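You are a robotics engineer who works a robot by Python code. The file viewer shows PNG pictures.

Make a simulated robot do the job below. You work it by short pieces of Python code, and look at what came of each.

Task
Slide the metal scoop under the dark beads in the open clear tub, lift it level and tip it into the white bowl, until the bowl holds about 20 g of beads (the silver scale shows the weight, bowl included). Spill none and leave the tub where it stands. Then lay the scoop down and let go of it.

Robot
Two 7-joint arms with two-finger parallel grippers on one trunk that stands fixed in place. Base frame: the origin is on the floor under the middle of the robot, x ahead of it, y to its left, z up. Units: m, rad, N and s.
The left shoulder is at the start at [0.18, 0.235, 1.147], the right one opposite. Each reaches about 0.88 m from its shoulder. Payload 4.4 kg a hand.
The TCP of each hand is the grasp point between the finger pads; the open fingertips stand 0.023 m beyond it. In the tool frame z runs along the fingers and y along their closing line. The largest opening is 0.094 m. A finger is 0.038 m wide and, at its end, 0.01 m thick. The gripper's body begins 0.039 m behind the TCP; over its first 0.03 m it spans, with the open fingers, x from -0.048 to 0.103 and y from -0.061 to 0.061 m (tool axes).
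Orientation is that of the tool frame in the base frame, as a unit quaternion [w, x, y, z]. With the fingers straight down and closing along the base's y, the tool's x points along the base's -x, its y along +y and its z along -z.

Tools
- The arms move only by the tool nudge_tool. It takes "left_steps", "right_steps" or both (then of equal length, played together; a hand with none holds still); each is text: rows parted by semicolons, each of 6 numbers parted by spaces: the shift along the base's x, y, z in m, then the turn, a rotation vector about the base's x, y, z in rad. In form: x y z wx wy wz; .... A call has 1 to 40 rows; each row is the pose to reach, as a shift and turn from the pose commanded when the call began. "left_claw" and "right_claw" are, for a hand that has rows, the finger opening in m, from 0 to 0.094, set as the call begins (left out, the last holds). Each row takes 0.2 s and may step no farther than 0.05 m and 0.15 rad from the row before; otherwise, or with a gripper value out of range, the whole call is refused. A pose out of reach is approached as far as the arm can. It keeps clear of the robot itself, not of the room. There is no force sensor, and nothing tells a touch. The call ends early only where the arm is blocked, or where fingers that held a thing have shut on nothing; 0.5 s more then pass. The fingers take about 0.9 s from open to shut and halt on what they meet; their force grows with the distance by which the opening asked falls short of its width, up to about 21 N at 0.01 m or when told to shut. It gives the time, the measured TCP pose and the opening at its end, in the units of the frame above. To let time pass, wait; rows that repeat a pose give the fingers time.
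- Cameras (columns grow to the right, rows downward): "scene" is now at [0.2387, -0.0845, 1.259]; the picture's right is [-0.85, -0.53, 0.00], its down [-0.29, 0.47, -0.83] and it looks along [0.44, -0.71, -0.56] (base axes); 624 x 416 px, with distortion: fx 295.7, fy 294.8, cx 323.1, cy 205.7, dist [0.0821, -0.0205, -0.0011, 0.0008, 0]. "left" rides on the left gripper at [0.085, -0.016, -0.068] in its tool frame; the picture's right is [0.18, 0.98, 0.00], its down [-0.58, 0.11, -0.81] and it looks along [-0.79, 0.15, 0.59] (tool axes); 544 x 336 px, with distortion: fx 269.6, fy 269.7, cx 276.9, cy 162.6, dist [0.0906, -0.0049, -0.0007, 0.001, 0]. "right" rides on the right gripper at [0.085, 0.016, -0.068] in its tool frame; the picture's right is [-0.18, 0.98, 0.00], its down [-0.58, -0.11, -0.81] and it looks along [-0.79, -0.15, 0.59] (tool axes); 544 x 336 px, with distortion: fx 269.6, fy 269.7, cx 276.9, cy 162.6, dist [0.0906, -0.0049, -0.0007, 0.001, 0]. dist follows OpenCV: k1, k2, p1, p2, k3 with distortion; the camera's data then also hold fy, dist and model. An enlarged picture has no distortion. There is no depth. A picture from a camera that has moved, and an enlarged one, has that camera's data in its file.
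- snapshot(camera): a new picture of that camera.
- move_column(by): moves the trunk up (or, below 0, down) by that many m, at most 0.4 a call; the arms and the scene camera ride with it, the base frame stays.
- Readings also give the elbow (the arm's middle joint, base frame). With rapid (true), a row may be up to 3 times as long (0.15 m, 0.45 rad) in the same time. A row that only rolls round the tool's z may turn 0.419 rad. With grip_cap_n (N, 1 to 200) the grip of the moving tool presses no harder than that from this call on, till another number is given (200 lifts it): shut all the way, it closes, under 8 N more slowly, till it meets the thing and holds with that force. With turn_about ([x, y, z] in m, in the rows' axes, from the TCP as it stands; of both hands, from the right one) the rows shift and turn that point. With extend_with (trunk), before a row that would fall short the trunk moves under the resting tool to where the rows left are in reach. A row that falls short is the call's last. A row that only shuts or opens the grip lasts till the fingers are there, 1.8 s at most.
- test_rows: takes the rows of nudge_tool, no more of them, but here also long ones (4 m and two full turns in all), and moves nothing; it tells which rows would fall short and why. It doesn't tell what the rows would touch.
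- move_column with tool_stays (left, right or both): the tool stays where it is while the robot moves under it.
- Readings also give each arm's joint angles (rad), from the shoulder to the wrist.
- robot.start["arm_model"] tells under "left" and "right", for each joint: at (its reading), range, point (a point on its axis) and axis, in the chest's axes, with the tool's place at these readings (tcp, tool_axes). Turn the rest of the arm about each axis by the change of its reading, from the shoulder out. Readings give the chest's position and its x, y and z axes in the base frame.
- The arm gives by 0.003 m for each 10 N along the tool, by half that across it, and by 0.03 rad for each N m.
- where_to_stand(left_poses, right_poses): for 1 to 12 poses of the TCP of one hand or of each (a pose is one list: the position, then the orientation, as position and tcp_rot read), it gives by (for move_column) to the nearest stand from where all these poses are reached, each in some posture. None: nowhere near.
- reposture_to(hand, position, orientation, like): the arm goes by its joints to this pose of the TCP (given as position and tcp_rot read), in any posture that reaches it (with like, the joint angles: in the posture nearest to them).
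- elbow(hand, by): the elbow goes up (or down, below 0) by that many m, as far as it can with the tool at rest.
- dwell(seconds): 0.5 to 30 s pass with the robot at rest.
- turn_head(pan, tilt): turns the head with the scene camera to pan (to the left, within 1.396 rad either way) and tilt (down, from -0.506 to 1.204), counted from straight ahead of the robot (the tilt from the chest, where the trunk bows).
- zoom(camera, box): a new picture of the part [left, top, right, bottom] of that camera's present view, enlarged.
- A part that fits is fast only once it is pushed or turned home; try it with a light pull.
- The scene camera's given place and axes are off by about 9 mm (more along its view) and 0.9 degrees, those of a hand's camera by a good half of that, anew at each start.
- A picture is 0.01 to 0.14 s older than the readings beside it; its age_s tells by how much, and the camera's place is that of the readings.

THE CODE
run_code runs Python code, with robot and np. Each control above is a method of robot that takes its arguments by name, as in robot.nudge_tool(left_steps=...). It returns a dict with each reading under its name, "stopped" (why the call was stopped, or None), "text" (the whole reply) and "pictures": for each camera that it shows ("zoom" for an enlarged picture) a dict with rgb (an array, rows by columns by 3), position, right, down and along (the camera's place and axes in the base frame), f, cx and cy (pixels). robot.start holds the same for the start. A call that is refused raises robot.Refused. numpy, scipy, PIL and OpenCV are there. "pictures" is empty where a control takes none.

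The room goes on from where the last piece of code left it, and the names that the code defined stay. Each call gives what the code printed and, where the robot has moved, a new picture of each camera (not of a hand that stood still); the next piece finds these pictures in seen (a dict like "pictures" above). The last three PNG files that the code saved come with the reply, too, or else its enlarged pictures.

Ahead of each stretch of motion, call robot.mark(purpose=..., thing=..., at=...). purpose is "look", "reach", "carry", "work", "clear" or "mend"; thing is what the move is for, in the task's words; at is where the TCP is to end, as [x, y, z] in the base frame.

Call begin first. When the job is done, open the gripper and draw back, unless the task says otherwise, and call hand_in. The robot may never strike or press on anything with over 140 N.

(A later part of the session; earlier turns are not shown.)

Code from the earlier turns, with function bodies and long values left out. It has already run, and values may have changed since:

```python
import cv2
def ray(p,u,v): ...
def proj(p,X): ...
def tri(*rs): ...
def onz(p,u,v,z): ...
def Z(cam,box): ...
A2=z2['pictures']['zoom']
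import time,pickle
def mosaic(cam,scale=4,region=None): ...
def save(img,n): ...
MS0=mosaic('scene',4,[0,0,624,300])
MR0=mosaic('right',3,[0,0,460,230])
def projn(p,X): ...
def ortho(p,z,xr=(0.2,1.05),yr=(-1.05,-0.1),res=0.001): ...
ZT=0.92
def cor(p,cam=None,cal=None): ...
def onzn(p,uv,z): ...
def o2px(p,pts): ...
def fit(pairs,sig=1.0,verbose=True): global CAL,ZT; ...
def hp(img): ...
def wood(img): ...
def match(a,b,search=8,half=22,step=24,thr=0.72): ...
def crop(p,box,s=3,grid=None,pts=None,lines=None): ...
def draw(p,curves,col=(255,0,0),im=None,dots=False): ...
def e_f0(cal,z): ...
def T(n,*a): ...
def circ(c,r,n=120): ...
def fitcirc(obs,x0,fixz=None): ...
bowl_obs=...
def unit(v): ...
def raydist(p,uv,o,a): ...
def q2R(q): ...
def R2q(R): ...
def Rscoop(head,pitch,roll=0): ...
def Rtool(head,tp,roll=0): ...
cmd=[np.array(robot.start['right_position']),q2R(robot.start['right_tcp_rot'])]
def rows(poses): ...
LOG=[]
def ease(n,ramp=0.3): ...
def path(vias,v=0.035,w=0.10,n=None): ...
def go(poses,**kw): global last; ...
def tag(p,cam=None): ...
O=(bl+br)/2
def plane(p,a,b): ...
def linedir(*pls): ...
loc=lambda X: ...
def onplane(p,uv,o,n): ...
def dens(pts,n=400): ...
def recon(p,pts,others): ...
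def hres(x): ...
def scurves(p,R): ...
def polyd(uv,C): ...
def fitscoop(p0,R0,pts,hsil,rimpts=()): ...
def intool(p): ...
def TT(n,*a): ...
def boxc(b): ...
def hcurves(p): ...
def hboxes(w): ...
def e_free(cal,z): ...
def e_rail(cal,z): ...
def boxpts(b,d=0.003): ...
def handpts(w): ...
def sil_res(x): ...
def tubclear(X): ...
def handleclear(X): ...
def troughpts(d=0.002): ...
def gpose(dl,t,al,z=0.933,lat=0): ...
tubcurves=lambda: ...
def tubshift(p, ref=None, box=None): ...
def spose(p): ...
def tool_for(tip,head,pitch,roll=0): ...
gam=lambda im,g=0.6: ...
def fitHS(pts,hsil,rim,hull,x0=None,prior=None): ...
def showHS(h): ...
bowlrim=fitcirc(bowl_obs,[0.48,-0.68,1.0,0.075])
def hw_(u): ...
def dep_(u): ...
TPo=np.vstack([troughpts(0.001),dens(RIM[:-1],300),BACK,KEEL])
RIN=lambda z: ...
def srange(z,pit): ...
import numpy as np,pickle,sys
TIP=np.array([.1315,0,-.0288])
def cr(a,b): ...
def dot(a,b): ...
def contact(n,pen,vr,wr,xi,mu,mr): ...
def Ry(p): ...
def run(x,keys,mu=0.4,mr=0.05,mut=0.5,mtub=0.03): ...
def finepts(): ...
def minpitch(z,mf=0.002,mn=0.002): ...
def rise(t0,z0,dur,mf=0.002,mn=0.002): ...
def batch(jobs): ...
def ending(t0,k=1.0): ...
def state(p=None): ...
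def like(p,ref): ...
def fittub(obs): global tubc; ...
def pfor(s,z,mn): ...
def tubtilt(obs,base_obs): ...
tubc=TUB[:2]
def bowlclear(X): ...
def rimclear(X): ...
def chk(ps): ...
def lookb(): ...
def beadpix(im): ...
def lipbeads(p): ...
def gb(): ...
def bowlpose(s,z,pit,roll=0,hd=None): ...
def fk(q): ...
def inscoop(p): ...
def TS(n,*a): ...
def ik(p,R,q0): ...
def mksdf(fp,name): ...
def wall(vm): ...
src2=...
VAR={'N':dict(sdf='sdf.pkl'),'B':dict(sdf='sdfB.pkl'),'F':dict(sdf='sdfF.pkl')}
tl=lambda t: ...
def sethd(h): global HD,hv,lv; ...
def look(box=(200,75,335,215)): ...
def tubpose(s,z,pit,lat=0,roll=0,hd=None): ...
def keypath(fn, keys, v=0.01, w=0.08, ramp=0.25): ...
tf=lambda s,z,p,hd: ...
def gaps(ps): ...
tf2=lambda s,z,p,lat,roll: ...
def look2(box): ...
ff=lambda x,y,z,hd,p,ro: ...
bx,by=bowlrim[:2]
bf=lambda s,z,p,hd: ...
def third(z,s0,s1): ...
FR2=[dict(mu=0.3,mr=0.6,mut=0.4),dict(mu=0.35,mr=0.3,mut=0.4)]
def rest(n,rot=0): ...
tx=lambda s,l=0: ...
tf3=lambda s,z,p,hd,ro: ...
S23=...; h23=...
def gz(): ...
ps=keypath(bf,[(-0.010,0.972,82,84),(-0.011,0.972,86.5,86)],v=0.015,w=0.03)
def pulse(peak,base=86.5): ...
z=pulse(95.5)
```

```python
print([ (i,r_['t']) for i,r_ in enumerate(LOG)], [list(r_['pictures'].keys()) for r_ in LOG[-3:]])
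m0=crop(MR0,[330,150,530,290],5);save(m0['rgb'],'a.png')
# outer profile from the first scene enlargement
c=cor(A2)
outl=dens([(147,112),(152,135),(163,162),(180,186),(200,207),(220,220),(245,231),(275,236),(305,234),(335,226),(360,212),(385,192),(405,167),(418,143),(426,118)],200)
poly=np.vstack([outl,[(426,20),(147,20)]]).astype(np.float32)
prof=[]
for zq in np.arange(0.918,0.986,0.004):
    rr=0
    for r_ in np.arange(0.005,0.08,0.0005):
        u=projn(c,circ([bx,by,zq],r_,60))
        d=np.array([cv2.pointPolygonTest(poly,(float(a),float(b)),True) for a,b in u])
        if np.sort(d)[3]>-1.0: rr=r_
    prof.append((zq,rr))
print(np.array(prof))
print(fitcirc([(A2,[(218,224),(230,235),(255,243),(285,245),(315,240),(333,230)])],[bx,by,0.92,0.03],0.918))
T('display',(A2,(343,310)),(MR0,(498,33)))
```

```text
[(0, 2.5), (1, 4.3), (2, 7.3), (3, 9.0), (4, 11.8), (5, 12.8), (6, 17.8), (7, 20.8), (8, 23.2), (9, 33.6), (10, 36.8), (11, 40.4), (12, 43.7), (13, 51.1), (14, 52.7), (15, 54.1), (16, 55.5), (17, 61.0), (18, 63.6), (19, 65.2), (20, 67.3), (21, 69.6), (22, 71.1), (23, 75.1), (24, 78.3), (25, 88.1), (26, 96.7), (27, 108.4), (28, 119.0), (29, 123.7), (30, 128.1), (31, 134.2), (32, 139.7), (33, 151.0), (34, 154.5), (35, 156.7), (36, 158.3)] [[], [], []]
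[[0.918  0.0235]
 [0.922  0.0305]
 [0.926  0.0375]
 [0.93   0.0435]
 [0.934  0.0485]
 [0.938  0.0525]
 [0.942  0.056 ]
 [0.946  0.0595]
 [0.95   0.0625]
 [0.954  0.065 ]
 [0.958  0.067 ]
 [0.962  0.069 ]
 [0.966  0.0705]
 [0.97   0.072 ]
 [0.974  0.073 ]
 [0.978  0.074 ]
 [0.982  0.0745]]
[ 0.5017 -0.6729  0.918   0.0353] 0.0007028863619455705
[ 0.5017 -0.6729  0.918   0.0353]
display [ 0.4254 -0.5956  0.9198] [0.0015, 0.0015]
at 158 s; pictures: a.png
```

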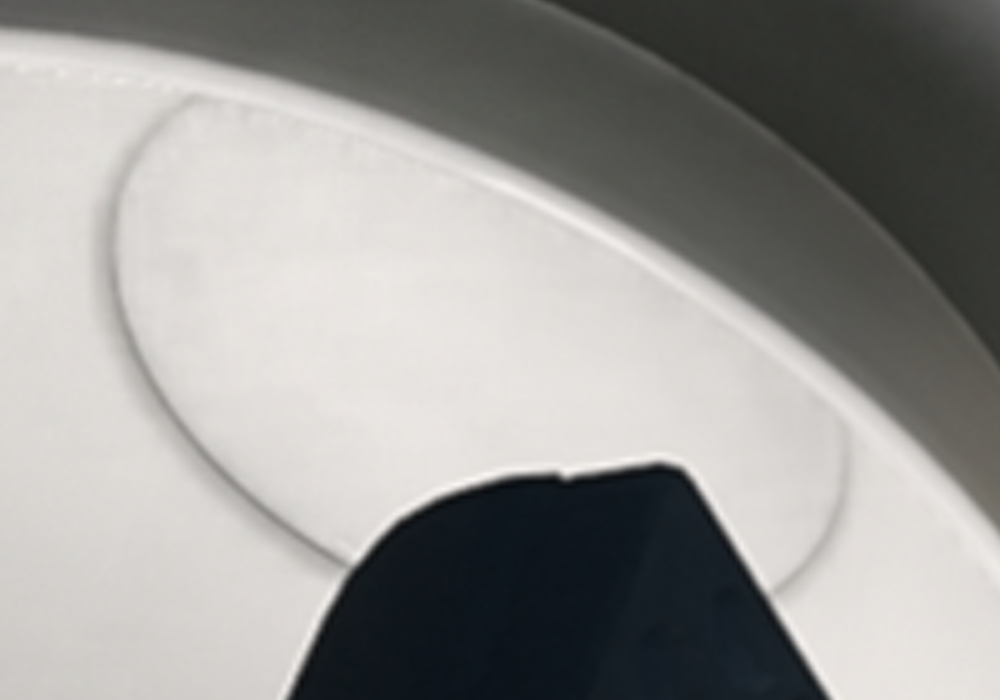

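```python
inner=[(195,99),(140,160),(116,240),(130,330),(175,415),(250,495),(350,567),(778,594),(830,535),(848,465),(845,420)]
print(fitcirc([bowl_obs[1]],[bx,by,0.9858,0.075],0.9858))
for zq in (0.922,0.925,0.928,0.931,0.934): fitcirc([(m0,inner)],[bx,by,zq,0.03],zq)
fitcirc([(MR0,[(212,235),(310,164),(247,182),(420,188),(500,243),(552,322),(256,320),(325,369)])],[bx,by,0.985,0.07],0.985)
y=tag(mosaic('right',4,[170,0,420,120]));save(draw(y,[circ(bowlrim,bowlrim[3]),circ([bx,by,0.928],0.03)],im=gam(y['rgb']).copy()),'a.png')
S24,h24=look2((320,20,430,205))
```

```text
[ 0.5003 -0.6712  0.9858  0.0743] 0.0016080935140723174
[ 0.5003 -0.6712  0.9858  0.0743]
[ 0.5038 -0.6745  0.922   0.0348] 0.000242359974413478
[ 0.5019 -0.6725  0.925   0.0345] 0.00024022936797099548
[ 0.5    -0.6704  0.928   0.0342] 0.00023809953722480487
[ 0.4981 -0.6684  0.931   0.0339] 0.0002359700139861476
[ 0.4962 -0.6664  0.934   0.0336] 0.00023384090165480542
[ 0.4989 -0.671   0.985   0.0693] 0.001865721717799626
at 158 s; pictures: a.png, b.png
```

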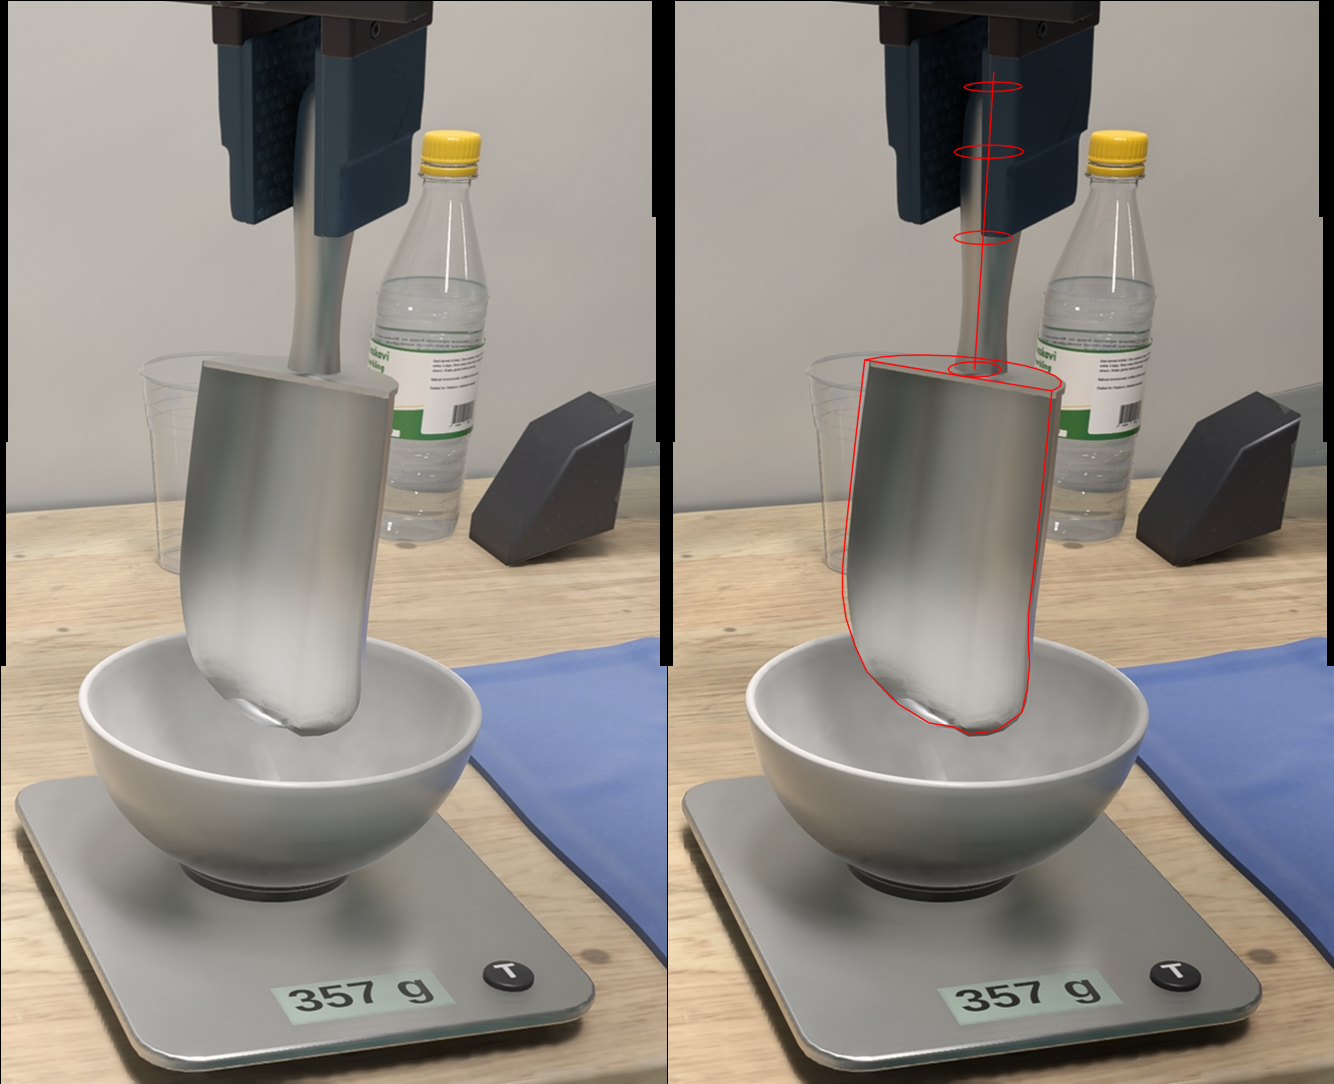

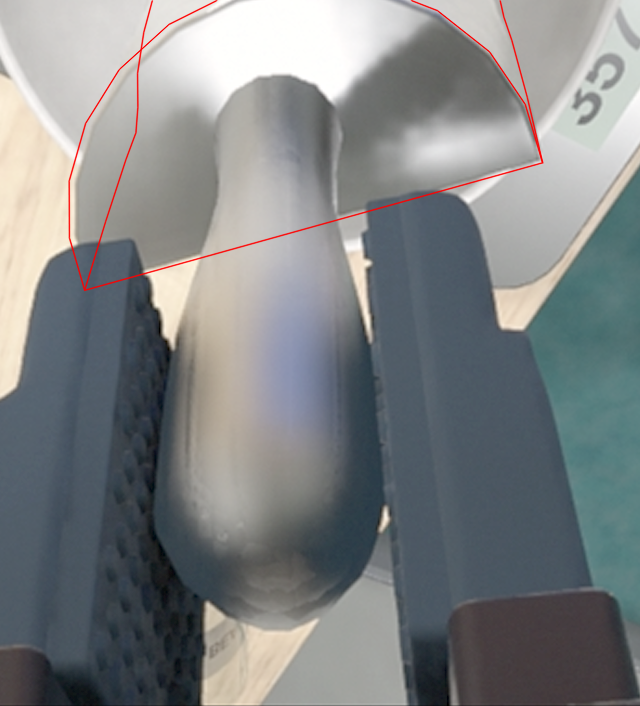

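```python
BP=np.array([(0,.9275),(.030,.9275),(.034,.928),(.040,.932),(.047,.9375),(.053,.944),(.059,.952),(.064,.961),(.068,.971),(.0705,.985)])
def bowlgap(X):
    P=np.stack([np.linalg.norm(X[:,:2]-bowlrim[:2],axis=1),X[:,2]],1);P=P[P[:,1]<0.987]
    d=BP[1:]-BP[:-1];n=np.stack([-d[:,1],d[:,0]],1);n/=np.linalg.norm(n,axis=1)[:,None]
    return ((P[:,None]-BP[None,:-1])*n[None]).sum(2).min() if len(P) else 1
WP=wall(0.02)[::7];WP=WP[WP[:,2]<-0.003]
TPs=TPo[TPo[:,0]>0.06]
def zmin(s,pit,gap,ph=True):
    R=Rscoop(0,pit);A=R.apply(TPs-TIP);B=R.apply(WP-TIP);lo,hi=0.92,0.99
    for _ in range(12):
        z=(lo+hi)/2;o=np.array([bx+s,by,z])
        if bowlgap(A+o)>=gap and (not ph or bowlgap(B+o)>=gap*0.6): hi=z
        else: lo=z
    return hi
for s in (-.045,-.04,-.035,-.03,-.02,0,.005,.01,.015,.02,.025,.03,.035,.04):
    print(s,' '.join('%d:%.1f'%(p,(zmin(s,p,0.002)-0.9275)*1e3) for p in (100,90,86,80,70,60,50,40)))
src3=src2.replace("i0=np.where(x[:,2]<0.003+r)[0]","i0=np.where(x[:,2]<0.0275+r)[0]")
src3=src3.replace("pw=rad+r-(0.0486+0.05*x[:,2]);","dd=(rad[:,None]-BP[None,:-1,0])*BN[:,0]+(x[:,2:3]-BP[None,:-1,1])*BN[:,1];kb=dd.argmin(1);pw=r-dd.min(1);")
src3=src3.replace("n1=np.c_[-xy[i1]/rad[i1,None],np.full(len(i1),0.05)]/1.00125","n1=np.c_[xy[i1]/rad[i1,None]*BN[kb[i1],0:1],BN[kb[i1],1]]")
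src3=src3.replace("r=0.0035;","BP=np.array(%r)[1:]-[0,0.9];_d=BP[1:]-BP[:-1];BN=np.stack([-_d[:,1],_d[:,0]],1);BN/=np.linalg.norm(BN,axis=1)[:,None]\nr=0.0035;"%BP.tolist(),1)
open('dem.py','w').write(src3);ns3={'__name__':'dem'};exec(src3,ns3)
def bowlbed(seed):
    g_=np.random.default_rng(seed);P=[]
    while len(P)<54:
        p=np.r_[g_.normal([0.005,0],0.014),0.032+g_.uniform(0,0.02)]
        if np.hypot(p[0],p[1])<0.029 and all(np.linalg.norm(p-q)>0.0071 for q in P): P.append(p)
    return ns3['run'](np.array(P),[[0,0,0.2,60],[0.7,0,0.2,60]],mu=0.3,mr=0.3,mtub=5)[0]
beds=[bowlbed(i) for i in (0,1)]
def bstroke(gap,send,pend,s0=-0.034):
    k=[(s0-0.004,0.95,88),(s0,None,88),(-0.022,None,88),(-0.005,None,88),(0.005,None,86)]
    for f in (1/3,2/3,1): k.append((0.005+(send-0.005)*f,None,86+(pend-86)*f))
    k=[(s,z or zmin(s,p,gap),p) for s,z,p in k];k+=[(send-0.002,k[-1][1]+0.012,pend-6),(0.01,0.97,pend-8)]
    return k
tt=[0,0.5,0.9,1.4,1.7,2.1,2.5,2.9,3.3,3.8]
jobs=[(f'b{g_}_{se}_{i}',beds[i],[[t,s,z-0.9,p] for t,(s,z,p) in zip(tt,bstroke(g_/1e3,se/1e3,pe))],{**VAR['G'],**FR2[i],'mtub':5}) for g_ in (1.5,3) for se,pe in ((14,75),(22,62),(32,45)) for i in (0,1)]
batch(jobs)
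```

```text
-0.045 100:11.4 90:12.2 86:12.5 80:12.9 70:13.6 60:27.7 50:38.5 40:45.5
-0.04 100:7.0 90:7.7 86:7.9 80:8.3 70:9.0 60:19.1 50:32.4 40:41.3
-0.035 100:5.5 90:3.9 86:4.1 80:4.5 70:5.1 60:10.4 50:26.3 40:37.2
-0.03 100:5.5 90:2.0 86:2.0 80:2.0 70:2.0 60:2.5 50:20.7 40:33.1
-0.02 100:5.5 90:2.0 86:2.0 80:2.0 70:2.0 60:2.1 50:8.6 40:24.5
0 100:5.5 90:2.0 86:2.0 80:2.0 70:2.0 60:2.1 50:2.6 40:3.1
0.005 100:5.6 90:2.0 86:2.0 80:2.0 70:2.0 60:2.1 50:2.6 40:3.1
0.01 100:7.5 90:3.2 86:2.0 80:2.0 70:2.0 60:2.1 50:2.6 40:3.1
0.015 100:11.0 90:6.8 86:4.9 80:2.0 70:2.0 60:2.1 50:2.6 40:3.1
0.02 100:15.0 90:10.8 86:8.8 80:5.8 70:2.0 60:2.1 50:2.6 40:3.1
0.025 100:20.5 90:16.0 86:14.2 80:11.1 70:5.5 60:2.1 50:2.6 40:3.1
0.03 100:27.1 90:22.5 86:20.5 80:17.4 70:11.4 60:4.8 50:2.6 40:3.1
0.035 100:36.1 90:31.0 86:28.7 80:25.3 70:18.8 60:11.4 50:4.3 40:3.6
0.04 100:52.6 90:46.5 86:43.0 80:36.6 70:28.8 60:20.2 50:11.8 40:7.0
b1.5_14_0 n end 5.0 n max 24.0 torque 0.0 0.057 Fz max 2.76 tub mm 0.0 out 0
b1.5_14_1 n end 6.0 n max 25.0 torque -0.001 0.074 Fz max 3.01 tub mm 0.0 out 0
b1.5_22_0 n end 7.0 n max 24.0 torque -0.011 0.058 Fz max 2.76 tub mm 0.0 out 0
b1.5_22_1 n end 6.0 n max 26.0 torque -0.001 0.072 Fz max 3.01 tub mm 0.0 out 0
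b1.5_32_0 n end 9.0 n max 24.0 torque -0.01 0.059 Fz max 2.76 tub mm 0.0 out 0
b1.5_32_1 n end 7.0 n max 25.0 torque -0.024 0.069 Fz max 3.01 tub mm 0.0 out 0
b3_14_0 n end 6.0 n max 13.0 torque 0.0 0.055 Fz max 1.87 tub mm 0.0 out 0
b3_14_1 n end 5.0 n max 14.0 torque 0.0 0.102 Fz max 2.34 tub mm 0.0 out 0
b3_22_0 n end 6.0 n max 12.0 torque -0.023 0.055 Fz max 1.88 tub mm 0.0 out 0
b3_22_1 n end 5.0 n max 13.0 torque -0.008 0.105 Fz max 2.32 tub mm 0.0 out 0
b3_32_0 n end 6.0 n max 12.0 torque -0.019 0.054 Fz max 1.87 tub mm 0.0 out 0
b3_32_1 n end 5.0 n max 13.0 torque -0.033 0.106 Fz max 2.29 tub mm 0.0 out 0
at 158 s; pictures: none, as the robot has not moved
```

```python
HS=fitHS([(S24,'BL',(388,392)),(S24,'BR',(202,360)),(S24,'nt',(291,727)),(S24,'pl',(302,736)),(h24,'BL',(541,162)),(h24,'hb',(278,133)),(S23,'BL',(582,150)),(S23,'BR',(471,104)),(h23,'BL',(541,163))],[(h24,[(158,470),(186,330),(384,470),(366,340)])],[(h24,[(175,262)])],
 [(S23,[(400,194),(343,266),(318,312),(303,380),(350,469),(385,450),(450,368),(530,268),(597,184)]),(S24,[(181,570),(187,635),(225,698),(335,731),(360,700),(378,550)])])
showHS(HS)
ps=keypath(bf,[(-0.011,0.972,86.5,86),(-0.036,0.952,87,95),(-0.037,zmin(-0.037,87,0.003)+0.001,87,95),(-0.026,0.9315,87,95)],v=0.006,w=0.05)
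print([round(bowlgap(spose(dict(tcp=p,R=R))[0]+spose(dict(tcp=p,R=R))[1].apply(TPs))*1e3,1) for p,R in ps])
t_=robot.test_rows(right_steps=rows(ps))['text'];print(t_)
def bstate():
    o,R=spose(tag({}));tip=o+R.apply(TIP);print('tip rel',tip-[bx,by,0.9275],'gap',bowlgap(o+R.apply(TPs)))
def gz2():
    z=tag(Z('scene',[312,115,442,202]),'scene');save(cv2.resize(gam(z['rgb']),None,fx=2.2,fy=2.2,interpolation=cv2.INTER_CUBIC),'a.png');return z
if t_.startswith('every'):
    robot.mark(purpose='mend',thing='surplus dark beads in the white bowl',at=list(ps[-1][0]))
    r=go(ps);bstate();time.sleep(0.5);z=gz2()
    y=tag(Z('right',[190,0,390,123]),'right');save(cv2.resize(gam(y['rgb']),None,fx=2,fy=2,interpolation=cv2.INTER_CUBIC),'b.png')
```

```text
[-0.7 -0.3 -0.8  0.1 -1.1  0.5  0.6 -0.3  0.9  0.1  0.4  0.9 -1.4 -0.3  0.5  0.5  2.  -1.2 -0.1 -0.4  0.5  0.   0.   0.  -0.2  1.   1.   0.4  0.3 -0.7 -0.6
 -0.4 -1.5 -0.5 -0.2  0.1 -0.1 -0.1 -0.5]
sd [0.0002 0.0002 0.0002 0.0028 0.0037 0.0063]
as at grasp: euler [-48.2926  37.6709  -6.2008] tool yaw -49.71482330322259 TCP in scoop [-0.0708 -0.0002 -0.0003]
[np.float64(38.1), np.float64(36.8), np.float64(34.7), np.float64(30.4), np.float64(24.7), np.float64(20.0), np.float64(16.2), np.float64(11.6), np.float64(6.5), np.float64(3.4), np.float64(4.1), np.float64(4.1), np.float64(4.0)]
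every row is in reach
t 161.2 stopped None pos [0.5016, -0.6784, 1.1342] err [ 0.0003  0.0005 -0.0009] [ 0.0017 -0.0019 -0.005 ] w 0.0218 q [-0.813, 1.728, 1.361, 1.51, 1.625, -1.723, -1.595] elbow [0.1596, -0.6061, 1.2254]
tip rel [ 0.0028 -0.025   0.0031] gap 0.003123173441172078
at 162 s; pictures: scene, right, a.png, b.png
```

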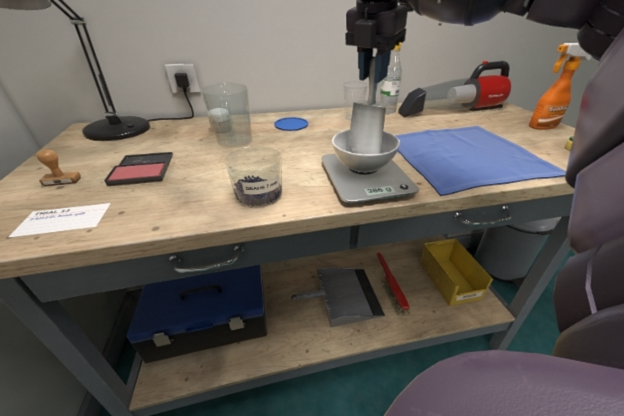

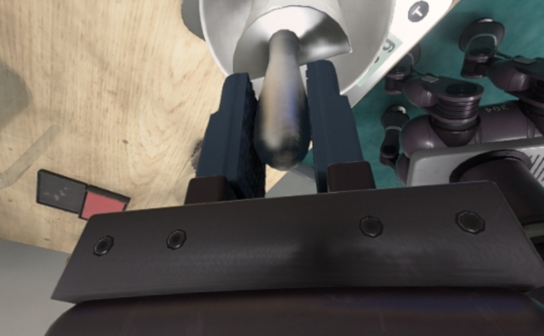

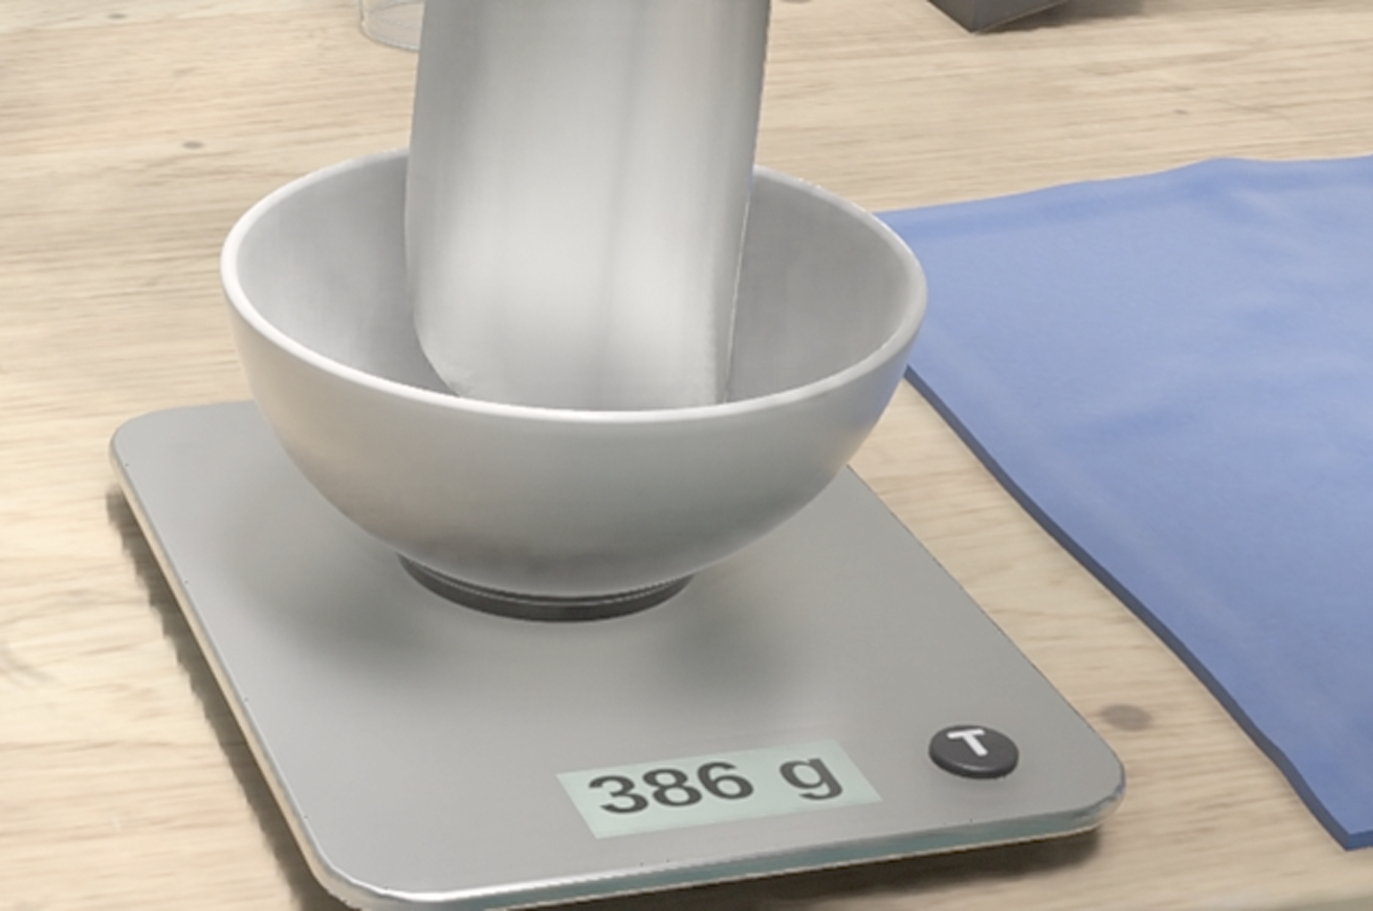

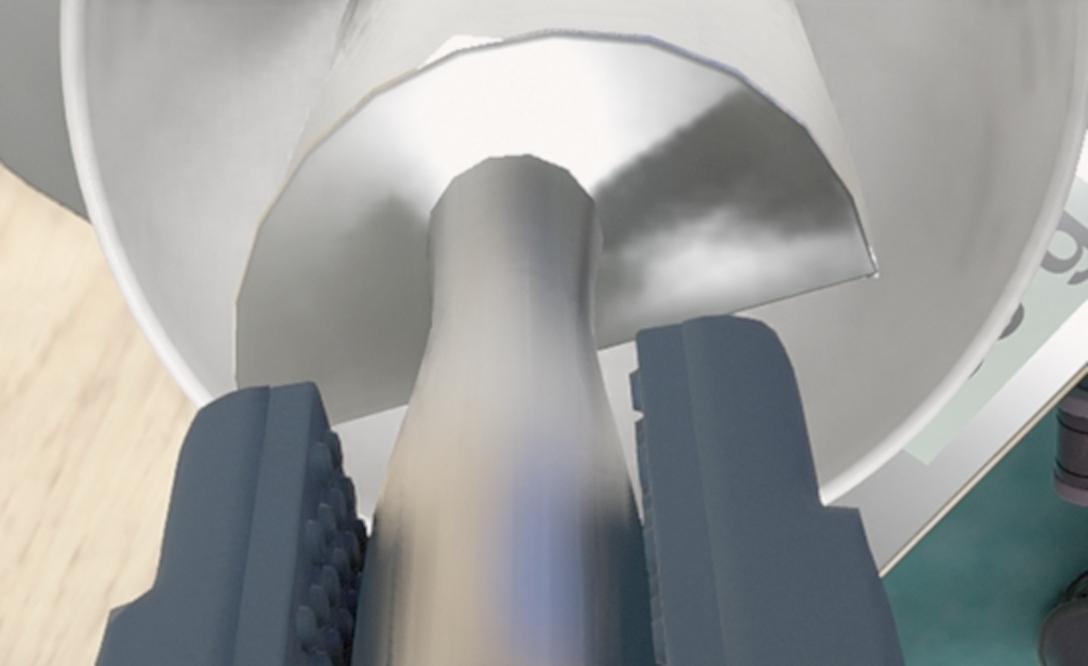

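```python
ps=keypath(bf,[(-0.026,0.9315,87,95),(-0.008,0.9313,87,95),(0.005,0.9313,85,95),(0.012,0.9315,77,95),(0.018,0.932,68,93),(0.023,0.9345,59,90),(0.020,0.948,54,84),(0.0,0.972,52,72)],v=0.0065,w=0.06,ramp=0.15)
print(len(ps),[round(float(bowlgap(spose(dict(tcp=p,R=R))[0]+spose(dict(tcp=p,R=R))[1].apply(np.vstack([TPs,WP]))))*1e3,1) for p,R in ps])
t_=robot.test_rows(right_steps=rows(ps))['text'];print(t_)
if t_.startswith('every'):
    robot.mark(purpose='mend',thing='surplus dark beads in the white bowl',at=list(ps[-1][0]))
    r=go(ps);bstate();time.sleep(1.5);z=gz2()
```

```text
25 [4.0, 3.9, 3.9, 3.8, 3.8, 3.8, 3.8, 3.9, 4.0, 4.1, 4.2, 4.4, 4.7, 5.3, 6.2, 7.9, 13.1, 19.2, 24.1, 28.7, 33.2, 36.5, 39.0, 41.2, 42.0]
every row is in reach
t 171.6 stopped None pos [0.4697, -0.7677, 1.1482] err [ 0.0007  0.0003 -0.0008] [-0.0063  0.001   0.0021] w 0.0218 q [-0.78, 1.831, 1.159, 0.815, 2.213, -1.866, -1.696] elbow [0.2028, -0.5985, 1.2328]
tip rel [ 0.0003 -0.0007  0.0431] gap 0.04008571264937384
at 173 s; pictures: scene, right, a.png
```

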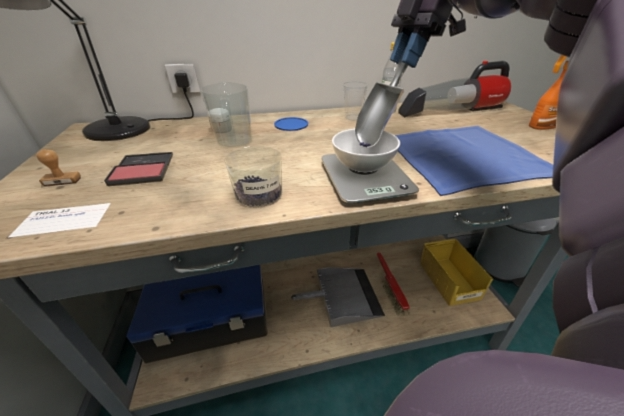

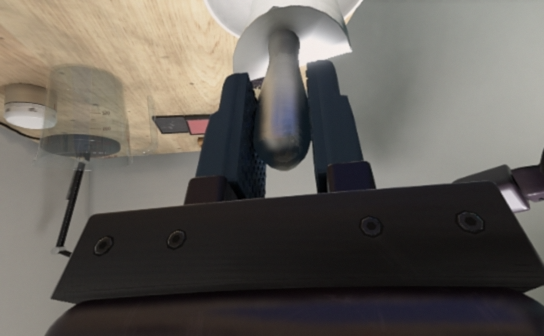

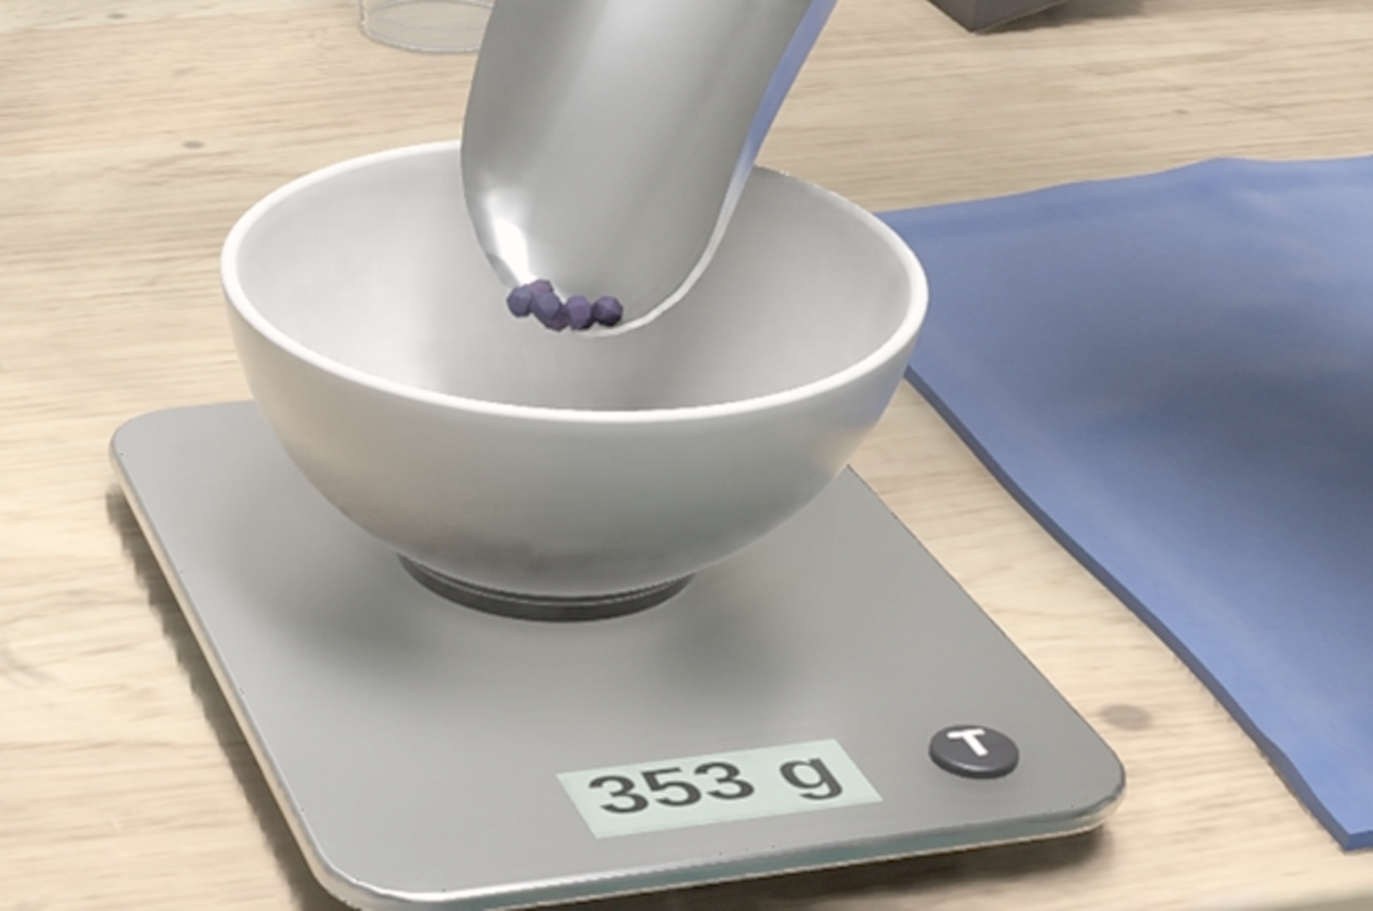

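```python
k25=crop(z,[205,105,315,175],7)
o,Rs=spose(dict(tcp=cmd[0],R=cmd[1]));tip=o+Rs.apply(TIP);e=Rs.as_euler('ZYX',degrees=True)
cx_,cy_=tubc
keys=[(*tip,*e),(bx+0.002,by+0.003,1.003,62,42,0),(bx+0.02,by+0.026,1.022,56,36,0),(cx_-0.012,cy_-0.012,1.022,62,36,0),(cx_+0.002,cy_+0.006,0.995,68,41,0),(cx_,cy_,0.96,80,58,0)]
ps=keypath(ff,keys,v=0.015,w=0.07);print(len(ps),gaps(ps)[-10:]);chk(ps[::3])
t_=robot.test_rows(right_steps=rows(ps))['text'];print(t_)
if t_.startswith('every') and min(g_ for g_ in gaps(ps)[-10:] if g_ is not None)>8:
    robot.mark(purpose='mend',thing='surplus dark beads back to the clear tub',at=list(ps[-1][0]))
    r=go(ps);sethd(80);state()
    S26,h26=look2((205,75,430,212));print(tubshift(S26))
    save(gam(S26['rgb'],0.8),'a.png')
    o,R=spose(S26);u=projn(cor(S26),o+R.apply(TIP));k26=crop(S26,[u[0]-80,u[1]-70,u[0]+80,u[1]+30],5)
    save(gam(np.hstack([k25['rgb'][:485],k26['rgb'][:485]])),'b.png')
```

```text
34 [None, None, 34.7, 26.4, 21.4, 19.2, 18.3, 17.9, 17.8, 17.8]
[ 0.4683 -0.7686  1.1493] [ 0.5004 -0.6708  0.9728] [72. 52. -0.] rim 0.039 hand-bowl 0.139 tub 0.187 hand-tub 0.303 low 0.972
[ 0.4581 -0.7763  1.1537] [ 0.5007 -0.6703  0.9843] [68. 48.  0.] rim 0.043 hand-bowl 0.145 tub 0.188 hand-tub 0.317 low 0.984
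[ 0.4391 -0.784   1.1602] [ 0.5031 -0.667   1.0053] [61. 41.  0.] rim 0.054 hand-bowl 0.155 tub 0.188 hand-tub 0.337 low 1.004
[ 0.4451 -0.7581  1.164 ] [ 0.5271 -0.6361  1.022 ] [56. 36.  0.] rim 0.045 hand-bowl 0.150 tub 0.154 hand-tub 0.319 low 1.021
[ 0.4722 -0.7235  1.164 ] [ 0.5533 -0.601   1.022 ] [56. 36. -0.] rim 0.036 hand-bowl 0.147 tub 0.112 hand-tub 0.283 low 1.021
[ 0.5021 -0.687   1.164 ] [ 0.581  -0.5631  1.022 ] [57. 36.  0.] rim 0.060 hand-bowl 0.147 tub 0.069 hand-tub 0.247 low 1.021
[ 0.5325 -0.6522  1.164 ] [ 0.608  -0.5261  1.022 ] [59. 36.  0.] rim 0.087 hand-bowl 0.147 tub 0.037 hand-tub 0.216 low 1.021
[ 0.5612 -0.6226  1.164 ] [ 0.632  -0.4938  1.022 ] [61. 36.  0.] rim 0.111 hand-bowl 0.147 tub 0.033 hand-tub 0.189 low 1.021
[ 0.5979 -0.5939  1.1517] [ 0.6522 -0.4676  1.0006] [67. 40.  0.] rim 0.123 hand-bowl 0.142 tub 0.012 hand-tub 0.156 low 0.999
[ 0.6204 -0.5777  1.1447] [ 0.653  -0.4669  0.9761] [74. 48. -0.] rim 0.126 hand-bowl 0.145 tub -0.012 hand-tub 0.141 low 0.975
[ 0.6333 -0.5611  1.1452] [ 0.652  -0.47    0.9632] [78. 55.  0.] rim 0.131 hand-bowl 0.154 tub -0.025 hand-tub 0.137 low 0.963
[ 0.6369 -0.5542  1.1467] [ 0.6512 -0.4723  0.96  ] [80. 58.  0.] rim 0.133 hand-bowl 0.158 tub -0.028 hand-tub 0.137 low 0.960
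every row is in reach
t 184.3 stopped None pos [0.6382, -0.5536, 1.1444] err [ 0.0013  0.0006 -0.0023] [0.0031 0.0016 0.0004] w 0.0218 q [-0.672, 2.1, 1.063, 1.194, 2.297, -1.578, -1.309] elbow [0.2852, -0.5629, 1.2689]
{'s': 0.0013, 'lat': -0.0007, 'z': 0.958, 'pitch': 57.8391, 'yaw': 0.1138, 'roll': 0.0419, 'low': 0.9578, 'far': 0.0166, 'near': 0.0178}
(np.float64(-9.9), np.float64(0.6), 0.65)
at 185 s; pictures: scene, right, a.png, b.png
```

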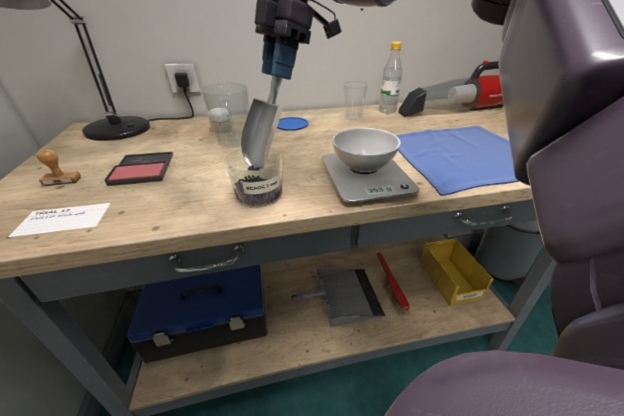

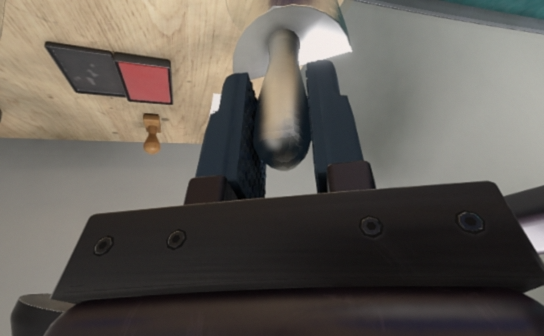

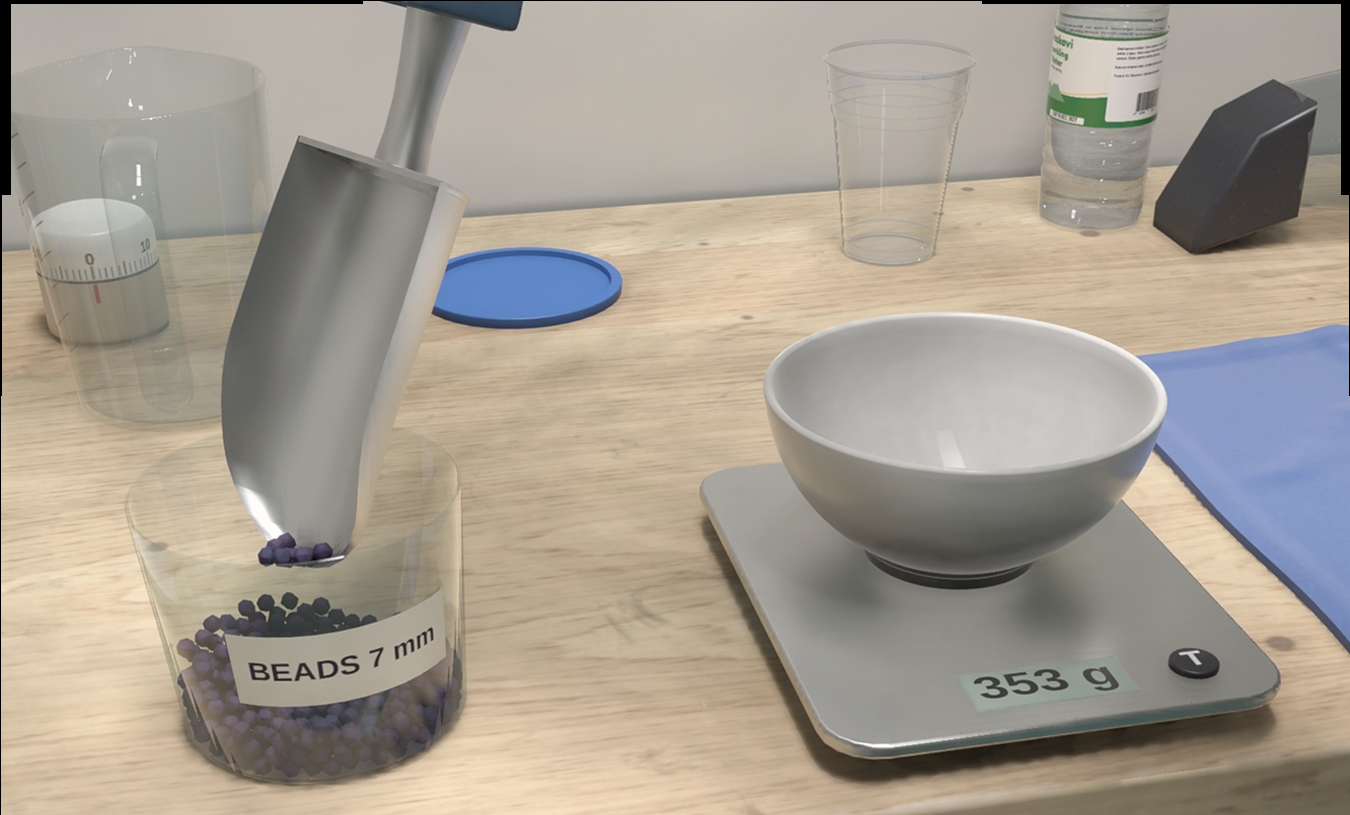

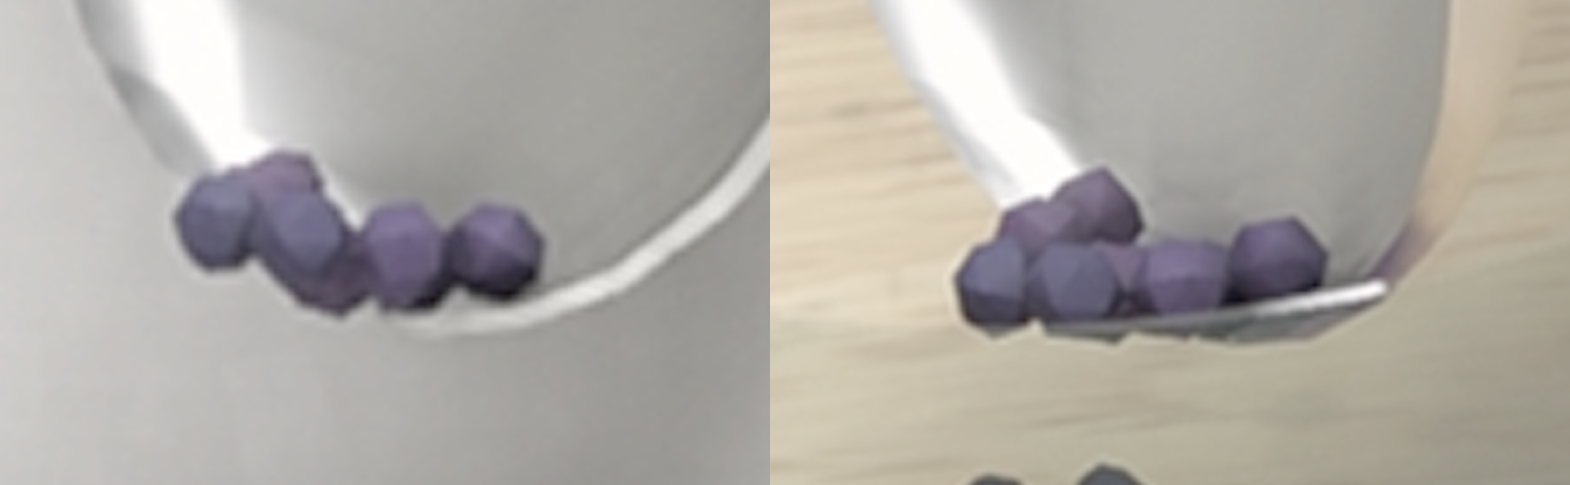

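```python
ps=keypath(tf,[(0,0.96,58,80),(-0.012,0.954,80,90),(-0.024,0.954,102,100)],v=0.012,w=0.08)
print(len(ps),gaps(ps));t_=robot.test_rows(right_steps=rows(ps))['text'];print(t_)
if t_.startswith('every') and min(gaps(ps))>8:
    robot.mark(purpose='mend',thing='surplus dark beads back to the clear tub',at=list(ps[-1][0]))
    r=go(ps);sethd(100);state();time.sleep(0.5)
    S27,h27=look2((205,75,430,212));print(tubshift(S27));save(gam(S27['rgb'],0.8),'a.png')
# table edge and drawer handle, for laying the scoop down
for uv in [(0,1018),(700,945),(1300,840)]: X=onzn(cor(MS0),uv,ZT);print('edge',X,(X[0]-X[1])/2**.5)
X=T('drawer handle mount',(MS0,(905,972)),(MR0,(1005,213)));print((X[0]-X[1])/2**.5,(X[0]+X[1])/2**.5)
X=T('drawer handle mid',(MS0,(790,1048)),(MR0,(1078,238)));print((X[0]-X[1])/2**.5,(X[0]+X[1])/2**.5)
nn_=unit([1,-1,0])
for uv in [(700,985),(655,1012),(905,972),(790,1048)]: print(uv,[onplane(MS0,uv,nn_*d,nn_) for d in (0.66,0.69,0.71)])
print('scoop start',O,(O[0]-O[1])/2**.5,(O[0]+O[1])/2**.5)
```

```text
14 [17.8, 17.6, 17.2, 17.0, 16.6, 16.3, 16.1, 15.9, 15.7, 15.2, 15.0, 14.6, 14.5, 14.4]
every row is in reach
t 192.4 stopped None pos [0.6428, -0.4275, 1.1448] err [-0.0006 -0.0004 -0.0012] [ 0.0027 -0.0013 -0.0028] w 0.0218 q [-0.515, 2.274, 1.03, 1.677, 1.669, -1.648, -1.052] elbow [0.3242, -0.5193, 1.3112]
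{'s': -0.0238, 'lat': 0.0005, 'z': 0.9526, 'pitch': 101.8627, 'yaw': -0.0636, 'roll': 0.1787, 'low': 0.9523, 'far': 0.0137, 'near': 0.0157}
(np.float64(-9.9), np.float64(0.9), 0.56)
edge [ 0.8618 -0.1143  0.8999] 0.6901948536702749
edge [ 0.6554 -0.2942  0.8999] 0.6714722235227893
edge [ 0.4689 -0.4996  0.8999] 0.6848239267195677
drawer handle mount [ 0.6218 -0.3734  0.8337] [0.0033, 0.0033]
0.7037374848646034 0.1756369869278441
drawer handle mid [ 0.662  -0.3218  0.8091] [0.0032, 0.0032]
0.695687667098784 0.2405504598556367
(700, 985) [array([ 0.6486, -0.2848,  0.887 ]), array([ 0.677 , -0.2988,  0.8609]), array([ 0.696 , -0.3081,  0.8436])]
(655, 1012) [array([ 0.6638, -0.2696,  0.8754]), array([ 0.6934, -0.2824,  0.8485]), array([ 0.7131, -0.291 ,  0.8306])]
(905, 972) [array([ 0.5879, -0.3455,  0.8762]), array([ 0.6121, -0.3637,  0.8494]), array([ 0.6282, -0.3759,  0.8315])]
(790, 1048) [array([ 0.6288, -0.3046,  0.8405]), array([ 0.6559, -0.3199,  0.8111]), array([ 0.6739, -0.3302,  0.7916])]
scoop start [ 0.739  -0.3813  0.9331] 0.7921765863993849 0.252905516890705
at 192 s; pictures: scene, right, b.png, a.png
```

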